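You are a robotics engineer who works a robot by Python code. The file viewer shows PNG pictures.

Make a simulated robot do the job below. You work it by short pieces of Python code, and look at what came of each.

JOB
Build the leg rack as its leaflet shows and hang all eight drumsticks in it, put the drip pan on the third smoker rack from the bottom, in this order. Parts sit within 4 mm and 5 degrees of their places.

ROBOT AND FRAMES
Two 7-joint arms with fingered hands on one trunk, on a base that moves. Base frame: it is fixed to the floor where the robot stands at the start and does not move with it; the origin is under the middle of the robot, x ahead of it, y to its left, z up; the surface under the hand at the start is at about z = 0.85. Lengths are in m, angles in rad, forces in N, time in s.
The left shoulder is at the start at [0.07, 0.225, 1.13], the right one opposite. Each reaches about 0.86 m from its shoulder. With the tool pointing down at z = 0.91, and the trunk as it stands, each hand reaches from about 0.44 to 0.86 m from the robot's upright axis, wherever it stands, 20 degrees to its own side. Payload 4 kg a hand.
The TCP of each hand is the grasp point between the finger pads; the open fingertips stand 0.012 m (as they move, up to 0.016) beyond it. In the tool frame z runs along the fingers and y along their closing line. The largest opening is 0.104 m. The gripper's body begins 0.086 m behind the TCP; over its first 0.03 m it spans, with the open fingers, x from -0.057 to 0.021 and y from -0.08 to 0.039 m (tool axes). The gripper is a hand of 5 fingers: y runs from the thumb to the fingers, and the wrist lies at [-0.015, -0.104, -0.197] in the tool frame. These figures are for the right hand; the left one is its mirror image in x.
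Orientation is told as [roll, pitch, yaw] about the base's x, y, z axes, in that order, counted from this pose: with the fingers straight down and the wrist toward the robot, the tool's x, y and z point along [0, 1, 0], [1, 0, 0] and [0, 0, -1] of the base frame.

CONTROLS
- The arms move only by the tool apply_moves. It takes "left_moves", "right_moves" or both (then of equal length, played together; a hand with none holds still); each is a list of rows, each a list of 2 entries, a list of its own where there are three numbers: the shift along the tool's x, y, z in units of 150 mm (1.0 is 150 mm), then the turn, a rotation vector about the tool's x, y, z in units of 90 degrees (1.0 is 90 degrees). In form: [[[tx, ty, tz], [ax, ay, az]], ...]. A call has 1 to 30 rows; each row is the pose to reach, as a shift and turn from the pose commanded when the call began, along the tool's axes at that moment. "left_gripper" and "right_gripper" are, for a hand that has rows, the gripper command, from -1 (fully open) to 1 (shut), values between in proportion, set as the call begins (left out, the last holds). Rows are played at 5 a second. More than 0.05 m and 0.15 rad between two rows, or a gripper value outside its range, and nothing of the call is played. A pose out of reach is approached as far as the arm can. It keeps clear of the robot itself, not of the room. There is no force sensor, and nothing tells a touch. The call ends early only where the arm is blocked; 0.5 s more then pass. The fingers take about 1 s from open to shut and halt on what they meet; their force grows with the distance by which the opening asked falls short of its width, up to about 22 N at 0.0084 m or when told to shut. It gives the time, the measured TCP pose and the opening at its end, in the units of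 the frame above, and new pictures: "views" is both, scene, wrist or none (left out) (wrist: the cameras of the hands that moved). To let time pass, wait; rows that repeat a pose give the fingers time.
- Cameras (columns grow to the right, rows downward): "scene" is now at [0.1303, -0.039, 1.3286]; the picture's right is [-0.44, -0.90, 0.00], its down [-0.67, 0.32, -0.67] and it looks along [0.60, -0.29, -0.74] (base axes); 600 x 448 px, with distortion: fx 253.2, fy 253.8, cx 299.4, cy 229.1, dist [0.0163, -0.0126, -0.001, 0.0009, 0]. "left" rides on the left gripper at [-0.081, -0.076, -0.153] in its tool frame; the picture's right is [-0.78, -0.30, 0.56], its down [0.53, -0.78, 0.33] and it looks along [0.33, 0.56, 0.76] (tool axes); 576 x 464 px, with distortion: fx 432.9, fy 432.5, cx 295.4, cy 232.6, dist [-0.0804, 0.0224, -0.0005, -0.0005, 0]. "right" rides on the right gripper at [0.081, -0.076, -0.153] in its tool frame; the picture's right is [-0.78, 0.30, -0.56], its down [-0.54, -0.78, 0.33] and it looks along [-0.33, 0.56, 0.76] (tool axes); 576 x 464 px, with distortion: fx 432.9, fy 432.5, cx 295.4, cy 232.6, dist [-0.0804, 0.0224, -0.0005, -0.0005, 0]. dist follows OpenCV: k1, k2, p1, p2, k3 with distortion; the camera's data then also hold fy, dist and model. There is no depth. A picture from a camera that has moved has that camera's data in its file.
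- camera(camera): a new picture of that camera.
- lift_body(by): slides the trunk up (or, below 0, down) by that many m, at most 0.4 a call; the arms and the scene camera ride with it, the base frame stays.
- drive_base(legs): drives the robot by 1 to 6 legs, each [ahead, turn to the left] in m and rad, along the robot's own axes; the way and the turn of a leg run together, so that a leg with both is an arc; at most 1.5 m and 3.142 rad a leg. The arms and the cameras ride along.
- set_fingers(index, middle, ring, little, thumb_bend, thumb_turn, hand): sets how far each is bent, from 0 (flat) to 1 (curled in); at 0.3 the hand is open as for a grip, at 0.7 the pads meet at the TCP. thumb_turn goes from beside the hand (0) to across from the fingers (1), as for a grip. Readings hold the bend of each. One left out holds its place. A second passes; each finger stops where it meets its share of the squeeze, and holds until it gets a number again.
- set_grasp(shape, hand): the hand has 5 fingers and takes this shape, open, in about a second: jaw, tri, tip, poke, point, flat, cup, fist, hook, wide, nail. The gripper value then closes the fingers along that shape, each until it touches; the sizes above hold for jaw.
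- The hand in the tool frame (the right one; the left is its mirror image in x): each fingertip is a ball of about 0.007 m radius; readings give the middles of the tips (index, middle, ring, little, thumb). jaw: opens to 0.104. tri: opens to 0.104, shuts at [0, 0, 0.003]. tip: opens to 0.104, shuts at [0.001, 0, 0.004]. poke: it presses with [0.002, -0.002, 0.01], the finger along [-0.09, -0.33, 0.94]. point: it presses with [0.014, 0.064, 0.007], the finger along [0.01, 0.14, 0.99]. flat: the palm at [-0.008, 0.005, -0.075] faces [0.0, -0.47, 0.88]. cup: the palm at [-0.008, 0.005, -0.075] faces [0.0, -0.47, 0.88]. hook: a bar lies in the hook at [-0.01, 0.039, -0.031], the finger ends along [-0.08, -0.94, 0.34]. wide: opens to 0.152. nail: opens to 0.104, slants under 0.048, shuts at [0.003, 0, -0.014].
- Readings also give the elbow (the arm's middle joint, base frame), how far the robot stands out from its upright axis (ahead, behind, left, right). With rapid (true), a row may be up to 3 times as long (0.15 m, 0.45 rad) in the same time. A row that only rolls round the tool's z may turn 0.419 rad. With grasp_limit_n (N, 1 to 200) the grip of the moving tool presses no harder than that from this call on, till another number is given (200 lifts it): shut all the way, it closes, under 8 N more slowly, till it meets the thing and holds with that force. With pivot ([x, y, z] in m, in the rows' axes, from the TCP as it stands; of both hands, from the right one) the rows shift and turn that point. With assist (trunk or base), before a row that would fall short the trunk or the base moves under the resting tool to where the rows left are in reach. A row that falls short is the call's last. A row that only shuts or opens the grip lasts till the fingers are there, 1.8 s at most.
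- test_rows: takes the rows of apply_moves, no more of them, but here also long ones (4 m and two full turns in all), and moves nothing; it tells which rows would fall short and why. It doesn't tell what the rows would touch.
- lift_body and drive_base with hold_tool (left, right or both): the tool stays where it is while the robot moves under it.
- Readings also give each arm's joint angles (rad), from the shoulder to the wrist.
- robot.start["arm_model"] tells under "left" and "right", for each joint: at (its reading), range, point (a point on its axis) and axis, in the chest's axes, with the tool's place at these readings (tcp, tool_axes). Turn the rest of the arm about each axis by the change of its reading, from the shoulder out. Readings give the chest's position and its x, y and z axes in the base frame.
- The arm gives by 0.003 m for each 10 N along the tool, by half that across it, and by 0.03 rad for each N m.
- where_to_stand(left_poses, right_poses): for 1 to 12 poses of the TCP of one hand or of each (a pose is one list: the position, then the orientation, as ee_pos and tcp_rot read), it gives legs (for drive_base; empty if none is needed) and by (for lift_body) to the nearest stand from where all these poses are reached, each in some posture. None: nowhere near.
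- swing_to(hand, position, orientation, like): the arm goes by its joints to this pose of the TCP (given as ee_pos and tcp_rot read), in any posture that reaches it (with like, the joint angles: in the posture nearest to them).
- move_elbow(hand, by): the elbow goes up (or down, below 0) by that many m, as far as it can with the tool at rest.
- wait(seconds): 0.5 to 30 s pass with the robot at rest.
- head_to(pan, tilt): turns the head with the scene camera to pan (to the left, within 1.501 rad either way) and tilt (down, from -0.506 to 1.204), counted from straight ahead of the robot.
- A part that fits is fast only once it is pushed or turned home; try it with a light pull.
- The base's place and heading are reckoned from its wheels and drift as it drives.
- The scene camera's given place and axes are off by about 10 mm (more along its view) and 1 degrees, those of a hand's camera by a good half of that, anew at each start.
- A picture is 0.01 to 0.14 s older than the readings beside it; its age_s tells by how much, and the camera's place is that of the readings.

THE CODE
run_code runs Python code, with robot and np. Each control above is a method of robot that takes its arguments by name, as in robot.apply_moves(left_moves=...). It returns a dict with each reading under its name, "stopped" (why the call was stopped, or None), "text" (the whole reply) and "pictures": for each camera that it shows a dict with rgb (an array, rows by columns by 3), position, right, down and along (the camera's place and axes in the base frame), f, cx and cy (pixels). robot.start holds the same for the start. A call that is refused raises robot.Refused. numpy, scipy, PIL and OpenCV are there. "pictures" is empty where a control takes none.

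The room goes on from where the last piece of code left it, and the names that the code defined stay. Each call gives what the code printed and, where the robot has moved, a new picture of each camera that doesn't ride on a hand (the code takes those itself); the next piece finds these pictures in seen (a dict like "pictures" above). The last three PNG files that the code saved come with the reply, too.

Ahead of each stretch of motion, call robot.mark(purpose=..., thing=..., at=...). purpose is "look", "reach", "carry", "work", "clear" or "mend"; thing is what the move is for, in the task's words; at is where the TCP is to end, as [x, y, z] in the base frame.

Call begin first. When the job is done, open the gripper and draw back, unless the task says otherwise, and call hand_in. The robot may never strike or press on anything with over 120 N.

Request:
begin()

```text
The code runs in /workdir/runs/start0.
time_s: 0.0
left_ee_pos: [0.599, 0.1235, 1.1273]
left_tcp_rot: [0.0, 0.0, -0.001]
left_gripper_width: 0.1034
left_shape: jaw
left_bend: [0.3, 0.3, 0.3, 0.3, 0.3, 0.97]
left_fingertips: [[-0.0062, 0.0575, 0.0033], [0.0115, 0.0593, 0.0041], [0.0273, 0.0596, 0.0], [0.0432, 0.0571, -0.019], [0.0002, -0.0588, 0.0019]]
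left_joint angles: [1.442, 0.354, -0.723, 1.602, 0.794, -1.977, 0.757]
left_elbow: [0.3839, 0.326, 1.1032]
right_ee_pos: [0.4733, -0.3859, 1.0729]
right_tcp_rot: [0.0, -0.001, -0.002]
right_gripper_width: 0.1037
right_shape: jaw
right_bend: [0.3, 0.3, 0.3, 0.3, 0.3, 0.97]
right_fingertips: [[0.0057, 0.0582, 0.0023], [-0.0109, 0.0585, 0.0051], [-0.028, 0.058, 0.0001], [-0.0425, 0.0578, -0.0189], [0.0004, -0.059, 0.0017]]
right_joint angles: [0.021, 1.953, 0.192, 2.023, 1.67, -1.026, 0.581]
right_elbow: [0.0869, -0.5266, 1.2581]
trunk travel left (down, up): [-0.625, 0.315]
robot x, y, heading: [0.0041, 0.0006, -0.002]
stands out: [0.674, 0.27, 0.405, 0.607]
chest position: [0.0008, 0.0007, 1.1302]
chest axes: [[1.0, 0.0, -0.0002], [0.0, 1.0, 0.0001], [0.0002, -0.0001, 1.0]]
head pan, tilt: [-0.452, 0.838]
at 0 s; pictures: scene
```

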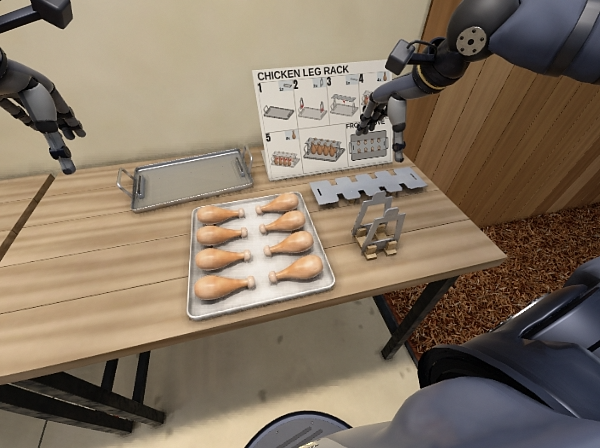

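```python
import numpy as np, cv2, os, json
from PIL import Image
print(robot.start.keys())
print(robot.start['text'] if 'text' in robot.start else '')
print(robot.start['arm_model'])
def save(p,name,scale=1,crop=None):
    im=p['rgb']
    if crop is not None:
        x0,y0,x1,y1=crop; im=im[y0:y1,x0:x1]
    if scale!=1: im=cv2.resize(im,None,fx=scale,fy=scale,interpolation=cv2.INTER_CUBIC)
    Image.fromarray(im).save(name)
s=robot.camera(camera='scene')
print({k:(v if k!='pictures' else None) for k,v in s.items()})
p=s['pictures']['scene']
print({k:v for k,v in p.items() if k!='rgb'})
save(p,'a.png',5,(240,50,440,190))
l=robot.camera(camera='left')['pictures']['left'];r=robot.camera(camera='right')['pictures']['right']
save(l,'l.png',2);save(r,'r.png',2)
print(os.getcwd())
```

```text
dict_keys(['stopped', 'text', 'time_s', 'left_ee_pos', 'left_tcp_rot', 'left_gripper_width', 'left_shape', 'left_bend', 'left_fingertips', 'left_joint angles', 'left_elbow', 'right_ee_pos', 'right_tcp_rot', 'right_gripper_width', 'right_shape', 'right_bend', 'right_fingertips', 'right_joint angles', 'right_elbow', 'trunk travel left (down, up)', 'robot x, y, heading', 'stands out', 'chest position', 'chest axes', 'head pan, tilt', 'pictures', 'arm_model'])
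time_s: 0.0
left_ee_pos: [0.599, 0.1235, 1.1273]
left_tcp_rot: [0.0, 0.0, -0.001]
left_gripper_width: 0.1034
left_shape: jaw
left_bend: [0.3, 0.3, 0.3, 0.3, 0.3, 0.97]
left_fingertips: [[-0.0062, 0.0575, 0.0033], [0.0115, 0.0593, 0.0041], [0.0273, 0.0596, 0.0], [0.0432, 0.0571, -0.019], [0.0002, -0.0588, 0.0019]]
left_joint angles: [1.442, 0.354, -0.723, 1.602, 0.794, -1.977, 0.757]
left_elbow: [0.3839, 0.326, 1.1032]
right_ee_pos: [0.4733, -0.3859, 1.0729]
right_tcp_rot: [0.0, -0.001, -0.002]
right_gripper_width: 0.1037
right_shape: jaw
right_bend: [0.3, 0.3, 0.3, 0.3, 0.3, 0.97]
right_fingertips: [[0.0057, 0.0582, 0.0023], [-0.0109, 0.0585, 0.0051], [-0.028, 0.058, 0.0001], [-0.0425, 0.0578, -0.0189], [0.0004, -0.059, 0.0017]]
right_joint angles: [0.021, 1.953, 0.192, 2.023, 1.67, -1.026, 0.581]
right_elbow: [0.0869, -0.5266, 1.2581]
trunk travel left (down, up): [-0.625, 0.315]
robot x, y, heading: [0.0041, 0.0006, -0.002]
stands out: [0.674, 0.27, 0.405, 0.607]
chest position: [0.0008, 0.0007, 1.1302]
chest axes: [[1.0, 0.0, -0.0002], [0.0, 1.0, 0.0001], [0.0002, -0.0001, 1.0]]
head pan, tilt: [-0.452, 0.838]
{'left': {'at': [1.44199, 0.35465, -0.72257, 1.60204, 0.79378, -1.97798, 0.7573], 'range': [[-1.15192, 2.96706], [-0.40143, 2.56563], [-2.56563, 2.56563], [0.03491, 2.51327], [-2.86234, 2.86234], [-2.00713, 2.00713], [-3.00197, 3.00197]], 'point': [[0.0698, 0.1551, 0.0001], [0.0698, 0.2251, 0.0001], [0.1619, 0.2595, -0.0119], [0.3832, 0.3273, -0.0254], [0.4312, 0.2713, 0.0439], [0.4934, 0.1384, 0.1952], [0.5265, 0.1384, 0.1513]], 'axis': [[0.0, -1.0, 0.0001], [0.1283, 0.0001, 0.9917], [-0.93, -0.3472, 0.1203], [0.1735, -0.7036, -0.6891], [-0.2947, 0.6306, -0.718], [-0.5484, -0.7269, -0.4133], [-0.6018, 0.0, 0.7986]], 'slides': [False, False, False, False, False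, False, False], 'tcp': [0.5978, 0.1234, -0.002], 'tool_axes': [[-0.0003, 1.0, -0.0002], [1.0, 0.0003, 0.0], [0.0, -0.0002, -1.0]]}, 'right': {'at': [0.02129, 1.95302, 0.19251, 2.02266, 1.66993, -1.02556, 0.58085], 'range': [[-1.15192, 2.96706], [-0.40143, 2.56563], [-2.56563, 2.56563], [0.03491, 2.51327], [-2.86234, 2.86234], [-2.00713, 2.00713], [-3.00197, 3.00197]], 'point': [[0.0698, -0.1549, 0.0001], [0.0698, -0.2249, 0.0001], [0.069, -0.3167, 0.037], [0.0867, -0.5296, 0.1272], [0.1827, -0.4991, 0.1372], [0.3688, -0.4002, 0.1405], [0.4019, -0.4002, 0.0966]], 'axis': [[0.0, -1.0, 0.0001], [-0.9998, 0.0, -0.0215], [-0.008, -0.9278, 0.373], [-0.2109, 0.3662, 0.9063], [0.8829, 0.4693, 0.0158], [0.4384, -0.8358, 0.3305], [0.6019, -0.0001, -0.7986]], 'slides': [False, False, False, False, False, False, False], 'tcp': [0.4732, -0.3852, -0.0567], 'tool_axes': [[-0.0002, 1.0, -0.0002], [1.0, 0.0002, 0.0001], [0.0001, -0.0002, -1.0]]}}
{'stopped': None, 'text': 'taken', 'taken': '', 'pictures': None}
{'position': array([ 0.1303, -0.039 ,  1.3286]), 'right': array([-0.4362, -0.8999,  0.    ]), 'down': array([-0.6685,  0.3241, -0.6694]), 'along': array([ 0.6023, -0.2919, -0.7429]), 'f': 253.2, 'cx': 299.4, 'cy': 229.1, 'fy': 253.8, 'dist': array([ 0.0163, -0.0126, -0.001 ,  0.0009,  0.    ]), 'model': 'radial', 'age_s': 0.021}
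/workdir/runs/start0
at 0 s; pictures: a.png, l.png, r.png
```

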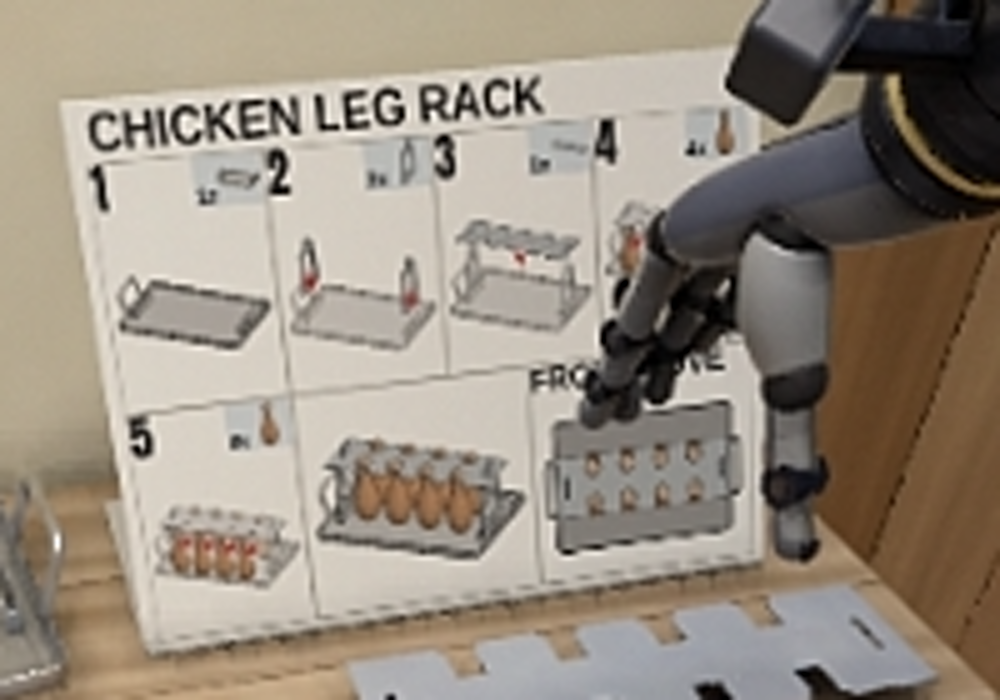

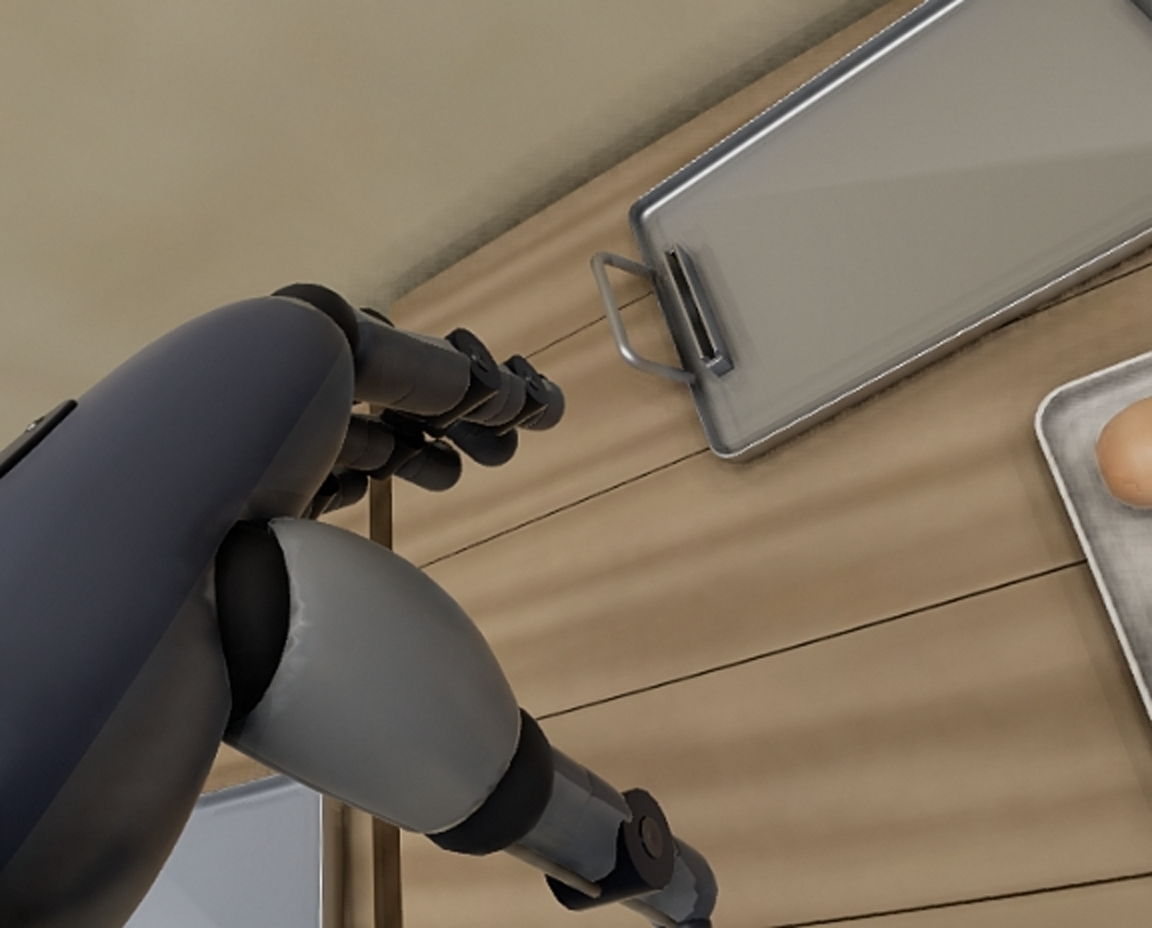

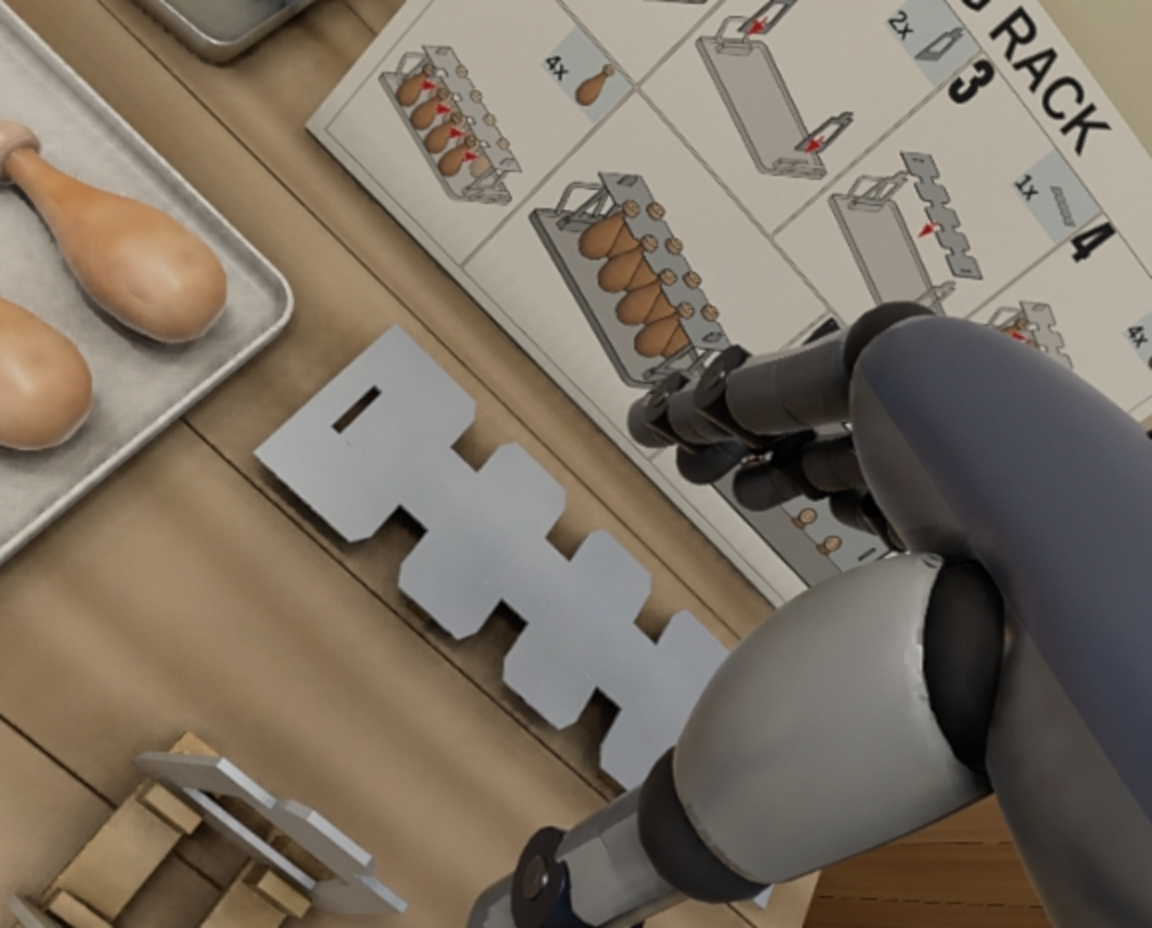

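```python
P0=p; L0=l; R0=r
save(P0,'a.png',4,(100,130,450,330))
robot.mark(purpose='look',thing='smoker and drip pan',at=[0.599,0.1235,1.1273])
s=robot.head_to(pan=0.6,tilt=0.65)
P1=s['pictures']['scene']; save(P1,'b.png',2)
```

```text
at 2 s; pictures: scene, a.png, b.png
```

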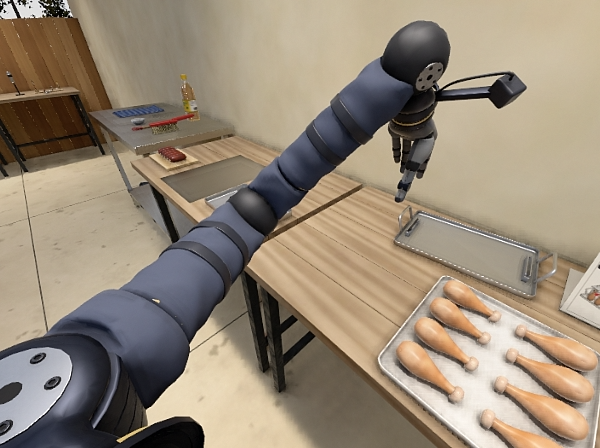

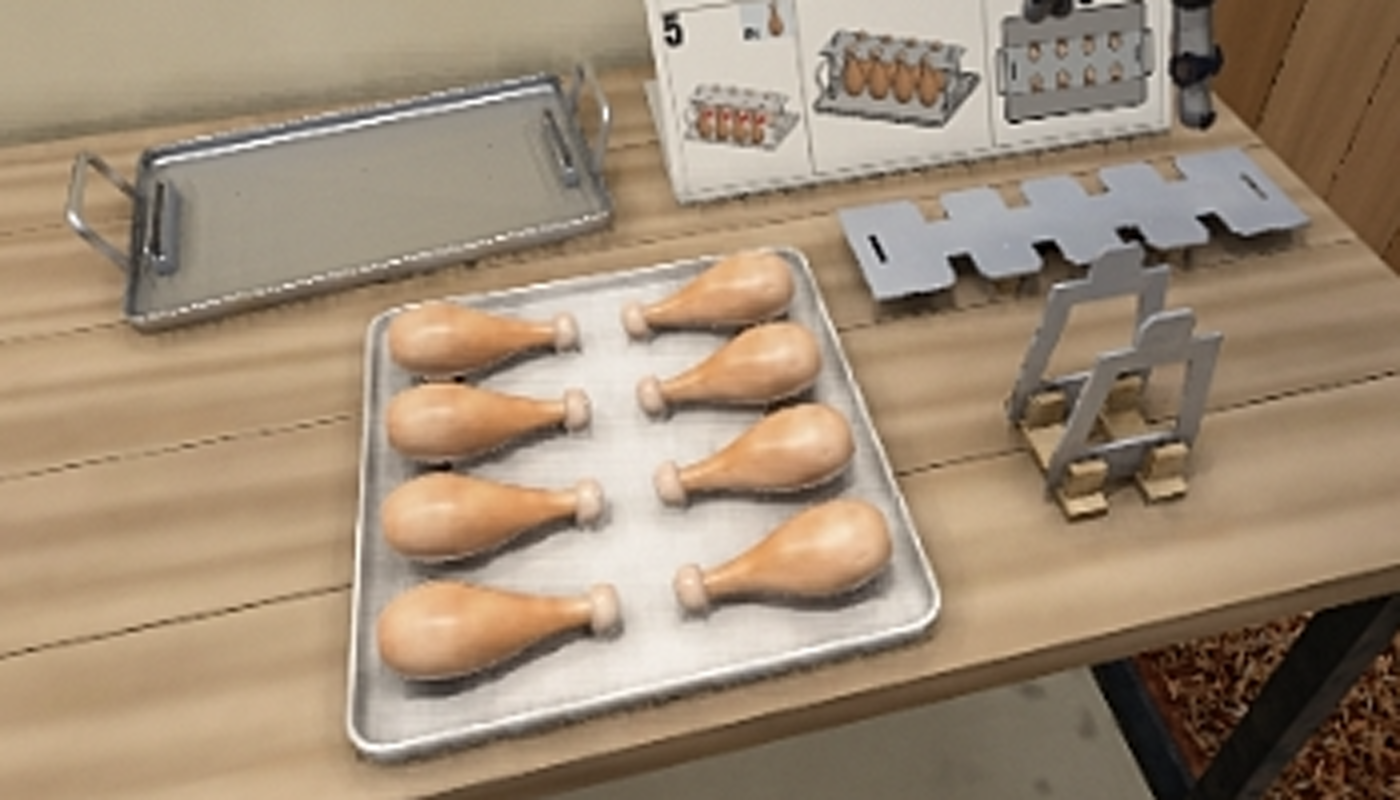

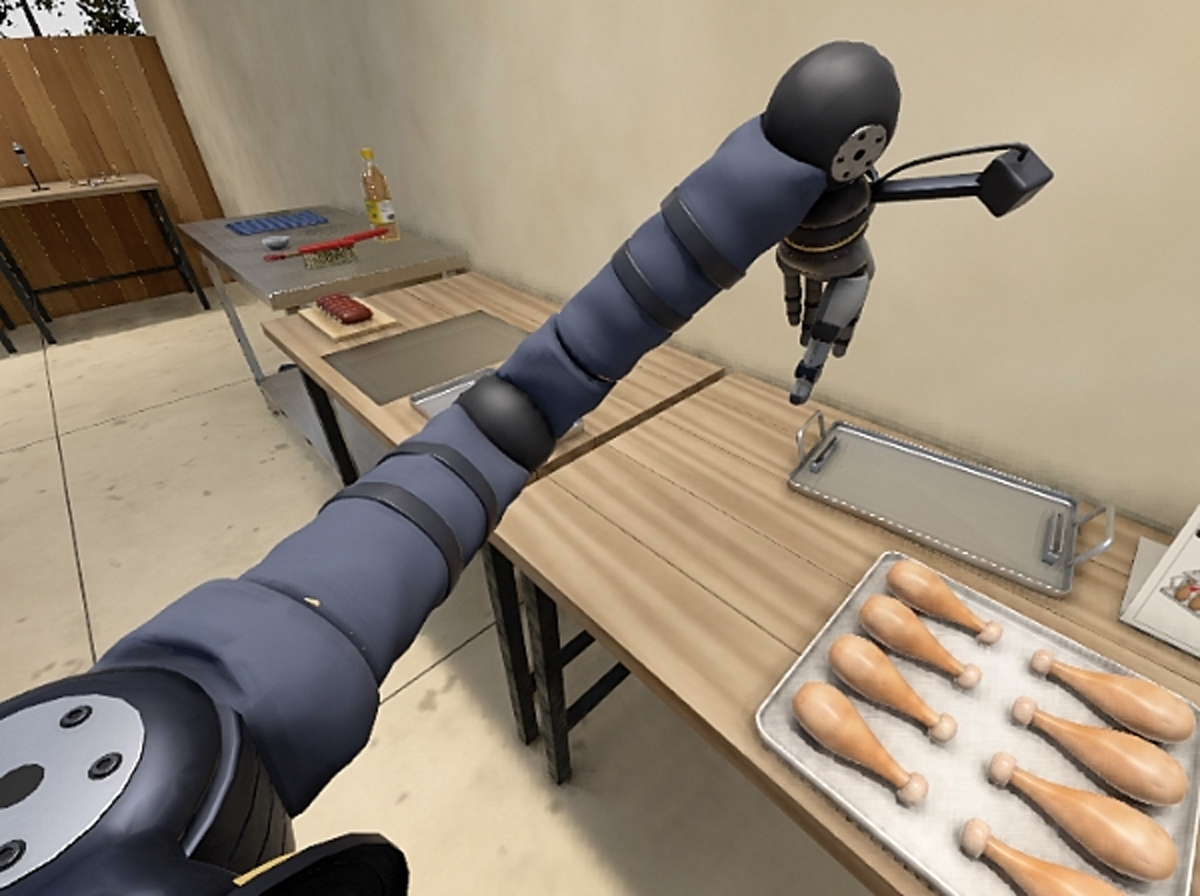

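```python
from scipy.spatial.transform import Rotation as Rot
from scipy.optimize import least_squares
np.set_printoptions(precision=4,suppress=True,linewidth=150)
def Kof(p): return np.array([[p['f'],0,p['cx']],[0,p['fy'],p['cy']],[0,0,1.]])
def Rof(p):
    M=np.stack([p['right'],p['down'],p['along']],1).astype(float)
    U,_,Vt=np.linalg.svd(M); return U@Vt
def ray(p,uv):
    n=cv2.undistortPoints(np.array([[uv]],float),Kof(p),np.array(p['dist'],float))[0,0]
    d=Rof(p)@np.array([n[0],n[1],1.]); return d/np.linalg.norm(d)
def hit(p,uv,z=0.85):
    d=ray(p,uv); o=np.array(p['position']); return o+d*(z-o[2])/d[2]
def proj(p,X):
    X=np.atleast_2d(np.array(X,float)); c=(X-p['position'])@Rof(p)
    uv,_=cv2.projectPoints(c,np.zeros(3),np.zeros(3),Kof(p),np.array(p['dist'],float))
    return uv[:,0,:]
def tri(obs):
    A=np.zeros((3,3));b=np.zeros(3)
    for p,uv in obs:
        d=ray(p,uv);M=np.eye(3)-np.outer(d,d);A+=M;b+=M@p['position']
    X=np.linalg.solve(A,b)
    return X,[np.round(proj(p,X)[0]-uv,1) for p,uv in obs]
def ortho(p,x0,x1,y0,y1,z,res=0.0005):
    # picture from above: up = +x, right = -y
    xs=np.arange(x1,x0,-res); ys=np.arange(y1,y0,-res)
    X,Y=np.meshgrid(xs,ys,indexing='ij')
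    P=np.stack([X.ravel(),Y.ravel(),np.full(X.size,z)],1)
    uv=proj(p,P).astype(np.float32)
    c=(P-p['position'])@Rof(p); bad=(c[:,2]<=0.01)|(np.hypot(c[:,0],c[:,1])>1.7*c[:,2]); uv[bad]=-10
    im=cv2.remap(p['rgb'],uv[:,0].reshape(X.shape),uv[:,1].reshape(X.shape),cv2.INTER_CUBIC)
    im=np.ascontiguousarray(im)
    step=0.05 if (x1-x0)>0.25 else 0.02
    for x in np.arange(np.ceil(x0/step)*step,x1,step):
        r=int(round((x1-x)/res)); cv2.line(im,(0,r),(12,r),(0,255,0),1); cv2.putText(im,'%.2f'%x,(14,r+4),0,0.4,(0,255,0),1)
    for y in np.arange(np.ceil(y0/step)*step,y1,step):
        c_=int(round((y1-y)/res)); cv2.line(im,(c_,0),(c_,12),(0,255,0),1); cv2.putText(im,'%.2f'%y,(c_-16,24),0,0.4,(0,255,0),1)
        for x in np.arange(np.ceil(x0/step)*step,x1,step):
            r=int(round((x1-x)/res)); cv2.circle(im,(c_,r),1,(0,255,0),-1)
    return im
def zoom(p,name,crop,scale,pts=None,lines=None):
    x0,y0,x1,y1=crop
    im=cv2.resize(p['rgb'][y0:y1,x0:x1],None,fx=scale,fy=scale,interpolation=cv2.INTER_CUBIC)
    im=np.ascontiguousarray(im)
    f=lambda u,v:(int(round((u-x0+0.5)*scale-0.5)),int(round((v-y0+0.5)*scale-0.5)))
    st=10 if scale>=5 else 20
    for u in range((x0//st+1)*st,x1,st):
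        a=f(u,y0)[0]; cv2.line(im,(a,0),(a,8),(0,255,0),1); cv2.putText(im,str(u),(a-12,20),0,0.38,(0,255,0),1)
    for v in range((y0//st+1)*st,y1,st):
        a=f(x0,v)[1]; cv2.line(im,(0,a),(8,a),(0,255,0),1); cv2.putText(im,str(v),(10,a+4),0,0.38,(0,255,0),1)
    if pts is not None:
        for u,v in proj(p,pts): cv2.circle(im,f(u,v),2,(255,0,0),-1)
    if lines is not None:
        for L in lines:
            uv=proj(p,L)
            for a,b in zip(uv[:-1],uv[1:]): cv2.line(im,f(*a),f(*b),(255,0,0),1,cv2.LINE_AA)
    Image.fromarray(im).save(name)
Image.fromarray(ortho(P0,0.25,0.95,-0.75,0.3,0.85,0.0008)).save('a.png')
Image.fromarray(ortho(R0,0.25,0.95,-0.75,0.3,0.85,0.0008)).save('b.png')
Image.fromarray(ortho(L0,0.25,0.95,-0.75,0.3,0.85,0.0008)).save('c.png')
```

```text
at 2 s; pictures: a.png, b.png, c.png
```

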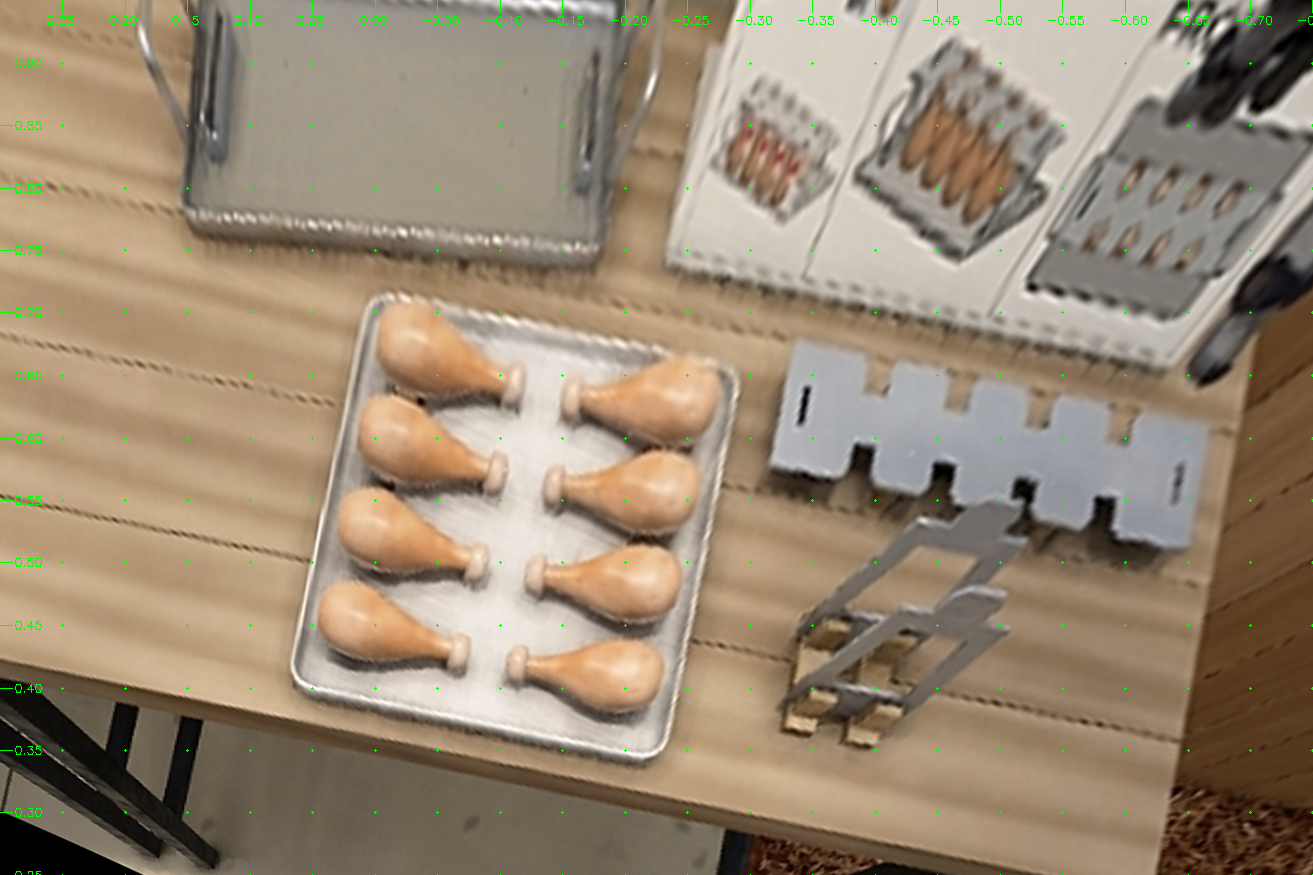

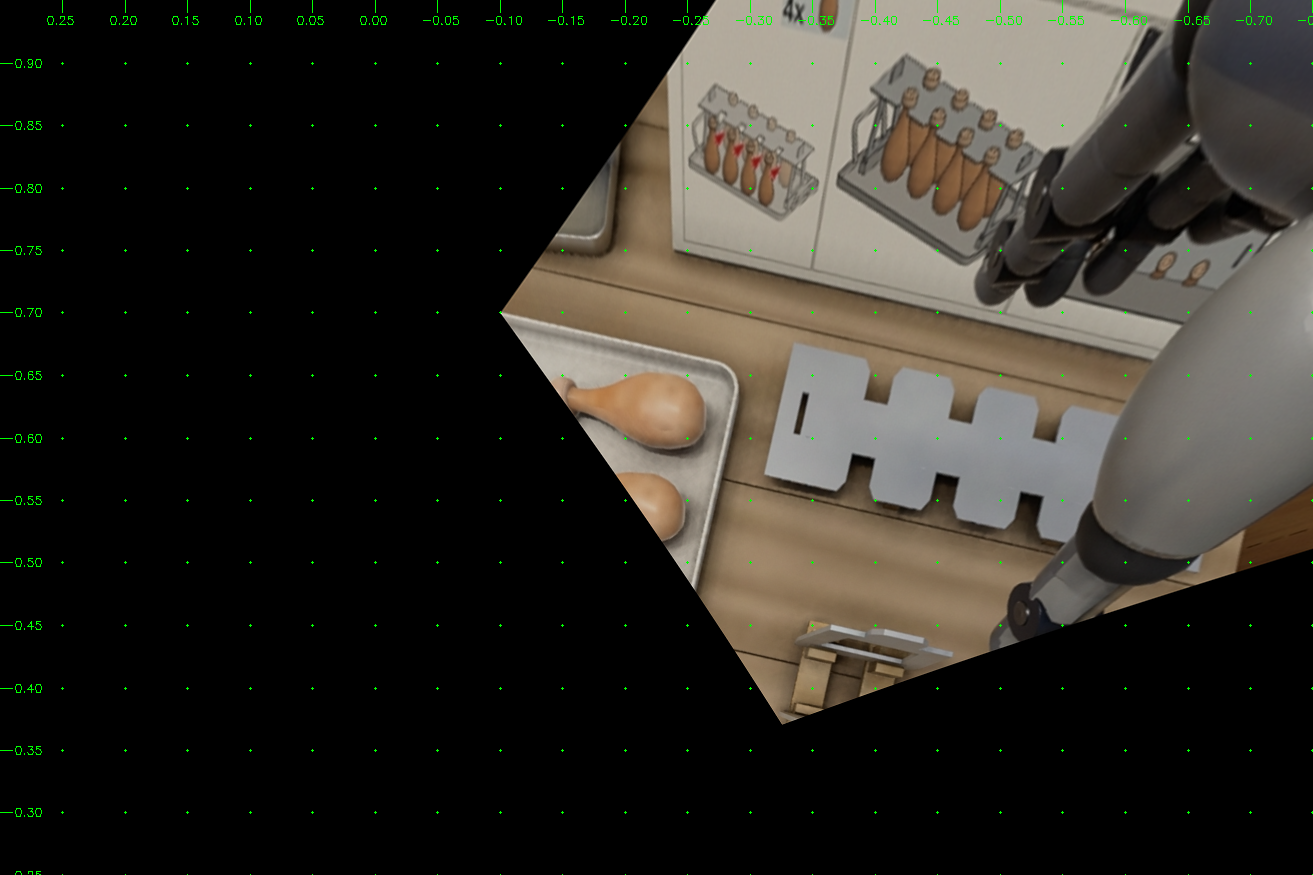

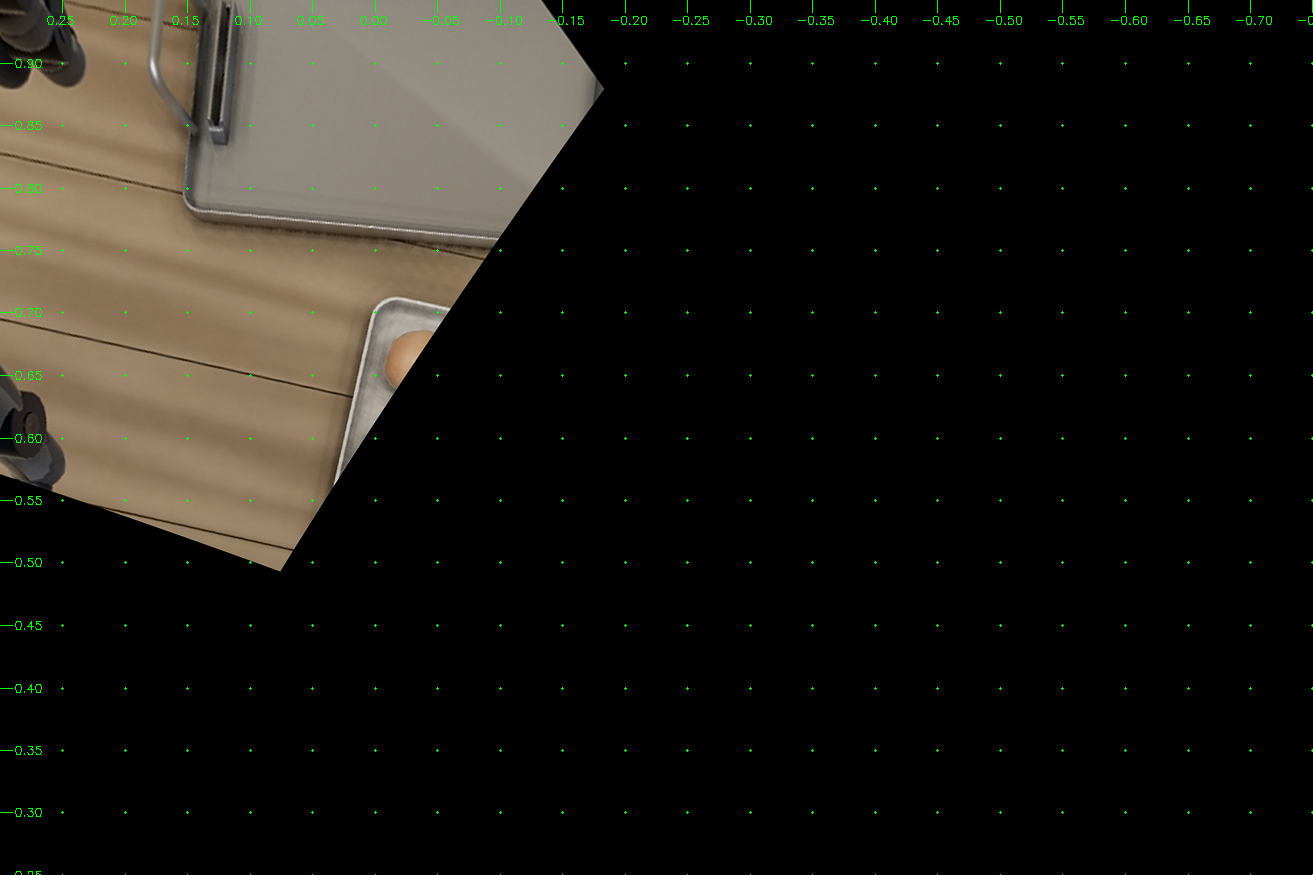

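```python
zoom(R0,'a.png',(160,0,576,230),3)
zoom(P0,'b.png',(300,155,440,270),9)
zoom(L0,'c.png',(280,80,420,240),7)
```

```text
at 2 s; pictures: a.png, b.png, c.png
```

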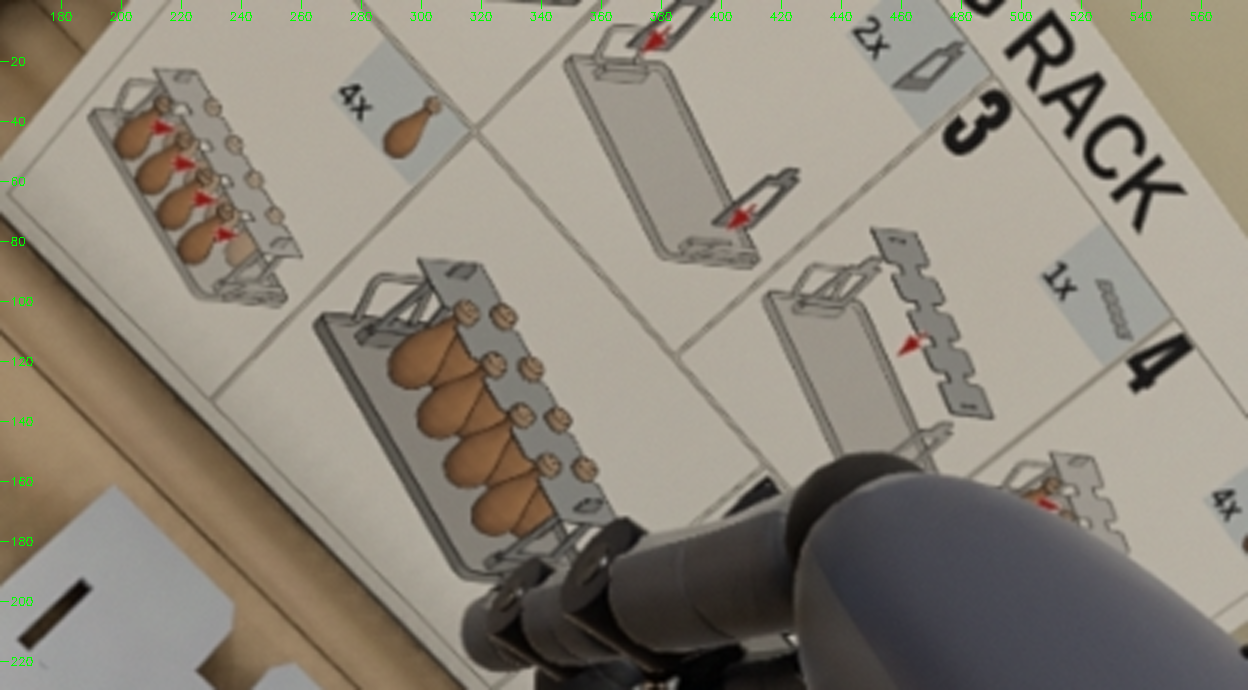

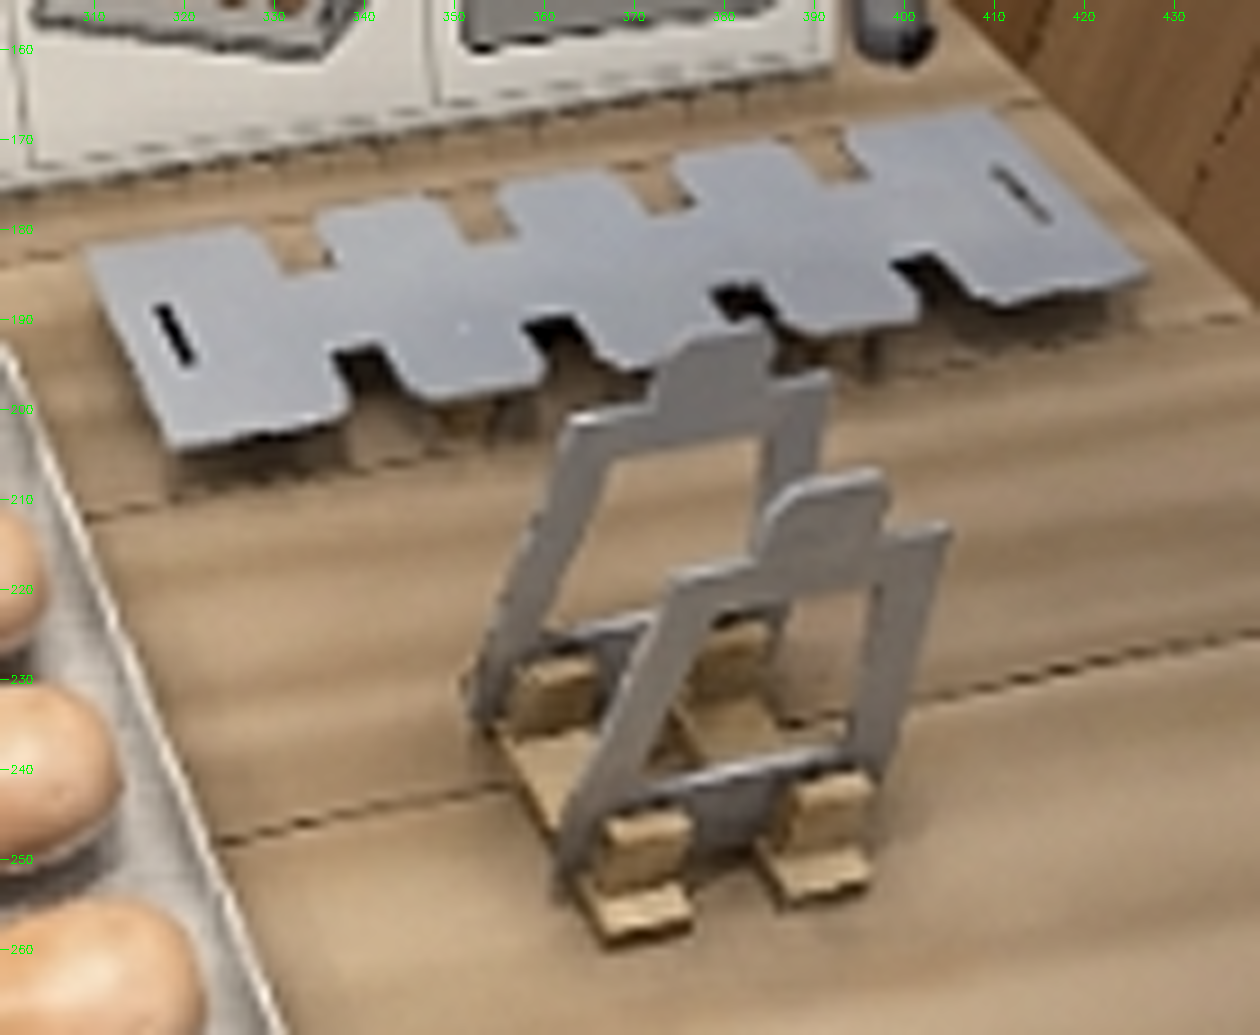

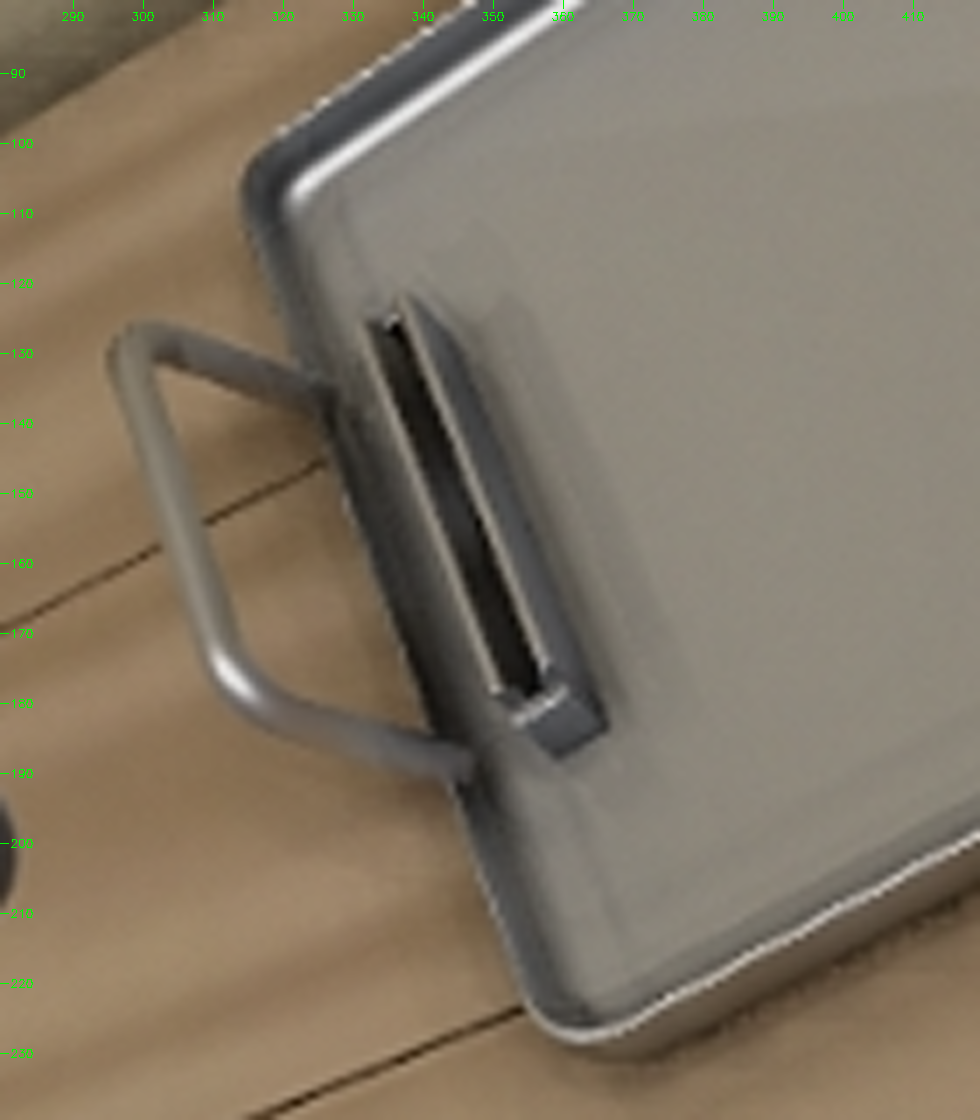

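```python
robot.mark(purpose='look',thing='leg rack parts and table edge',at=[0.4733,-0.3859,1.0729])
s=robot.head_to(pan=-0.2,tilt=1.05)
P2=s['pictures']['scene']; save(P2,'b.png',2)
print(s['text'])
print({k:v for k,v in P2.items() if k!='rgb'})
print({k:v for k,v in P1.items() if k!='rgb'})
```

```text
time_s: 3.2
left_ee_pos: [0.599, 0.1235, 1.1273]
left_tcp_rot: [0.0, 0.0, -0.001]
left_gripper_width: 0.1034
left_shape: jaw
left_bend: [0.3, 0.3, 0.3, 0.3, 0.3, 0.97]
left_fingertips: [[-0.0062, 0.0575, 0.0033], [0.0115, 0.0593, 0.0041], [0.0273, 0.0596, 0.0], [0.0432, 0.0571, -0.019], [0.0002, -0.0588, 0.0019]]
left_joint angles: [1.442, 0.354, -0.723, 1.602, 0.794, -1.977, 0.757]
left_elbow: [0.3839, 0.326, 1.1032]
right_ee_pos: [0.4733, -0.3859, 1.0729]
right_tcp_rot: [0.0, -0.001, -0.002]
right_gripper_width: 0.1037
right_shape: jaw
right_bend: [0.3, 0.3, 0.3, 0.3, 0.3, 0.97]
right_fingertips: [[0.0057, 0.0582, 0.0023], [-0.0109, 0.0585, 0.0051], [-0.028, 0.058, 0.0001], [-0.0425, 0.0578, -0.0189], [0.0004, -0.059, 0.0017]]
right_joint angles: [0.021, 1.953, 0.192, 2.023, 1.67, -1.026, 0.581]
right_elbow: [0.0869, -0.5266, 1.2581]
trunk travel left (down, up): [-0.625, 0.315]
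robot x, y, heading: [0.0041, 0.0006, -0.002]
stands out: [0.674, 0.27, 0.405, 0.607]
chest position: [0.0008, 0.0006, 1.1302]
chest axes: [[1.0, 0.0, -0.0002], [0.0, 1.0, 0.0001], [0.0002, -0.0001, 1.0]]
head pan, tilt: [-0.201, 1.049]
{'position': array([ 0.1228, -0.015 ,  1.3113]), 'right': array([-0.1993, -0.9799, -0.0001]), 'down': array([-0.8498,  0.1729, -0.4979]), 'along': array([ 0.4879, -0.0992, -0.8673]), 'f': 253.2, 'cx': 299.4, 'cy': 229.1, 'fy': 253.8, 'dist': array([ 0.0163, -0.0126, -0.001 ,  0.0009,  0.    ]), 'model': 'radial', 'age_s': 0.025}
{'position': array([0.1317, 0.0557, 1.3462]), 'right': array([ 0.5655, -0.8248, -0.0002]), 'down': array([-0.4993, -0.3422, -0.796 ]), 'along': array([ 0.6564,  0.4502, -0.6053]), 'f': 253.2, 'cx': 299.4, 'cy': 229.1, 'fy': 253.8, 'dist': array([ 0.0163, -0.0126, -0.001 ,  0.0009,  0.    ]), 'model': 'radial', 'age_s': 0.025}
at 3 s; pictures: scene, b.png
```

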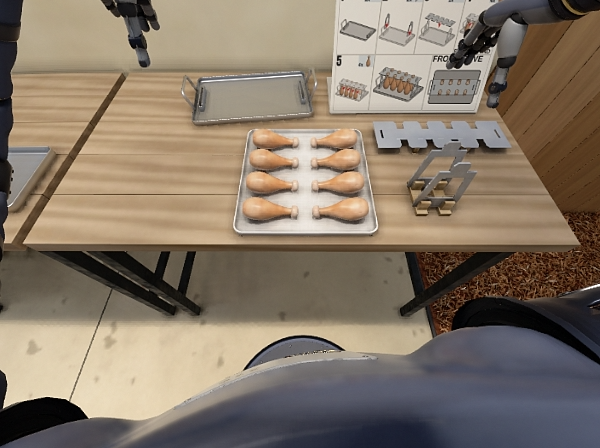

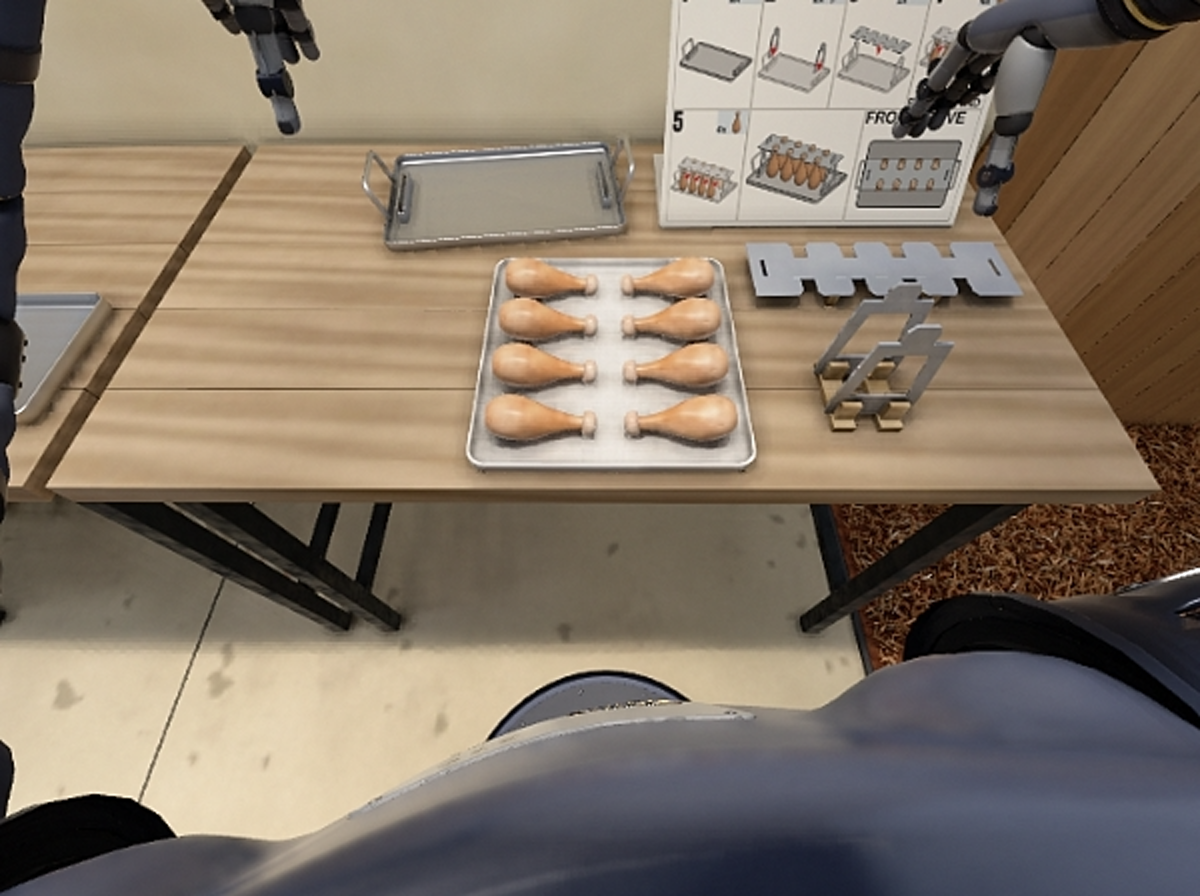

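```python
AM=robot.start['arm_model']
R0tool=np.array([[0,1,0],[1,0,0],[0,0,-1.]]).T
def rpy2R(r): return Rot.from_euler('xyz',r).as_matrix()@R0tool
def R2rpy(R): return Rot.from_matrix(R@R0tool.T).as_euler('xyz')
def rv(a): return cv2.Rodrigues(np.array(a,float))[0]
def Rz(a): return rv([0,0,a])
def Ry(a): return rv([0,a,0])
def Rx(a): return rv([a,0,0])
def fk(h,q):
    m=AM[h]; R=np.eye(3); t=np.zeros(3); pts=[]; axs=[]
    for i in range(7):
        p=np.array(m['point'][i]); a=np.array(m['axis'][i]); a=a/np.linalg.norm(a)
        pts.append(R@p+t); axs.append(R@a)
        Ri=rv(a*(q[i]-m['at'][i])); t=t+R@(p-Ri@p); R=R@Ri
    return R@np.array(m['tcp'])+t, R@np.array(m['tool_axes']).T, np.array(pts), np.array(axs)
for h in ['left','right']:
    p,R,pts,axs=fk(h,AM[h]['at']); print(h,np.linalg.norm(pts[3]-pts[1]),np.linalg.norm(pts[5]-pts[3]),R.T@(pts[5]-p))
zoom(P2,'a.png',(365,110,515,225),8)
zoom(P2,'b.png',(175,55,325,135),8)
zoom(R0,'c.png',(0,340,230,464),6)
```

```text
left 0.3306276606698236 0.31063098686383495 [ 0.015  -0.1044 -0.1972]
right 0.33057844757334076 0.31064716319322794 [-0.015  -0.1044 -0.1972]
at 3 s; pictures: a.png, b.png, c.png
```

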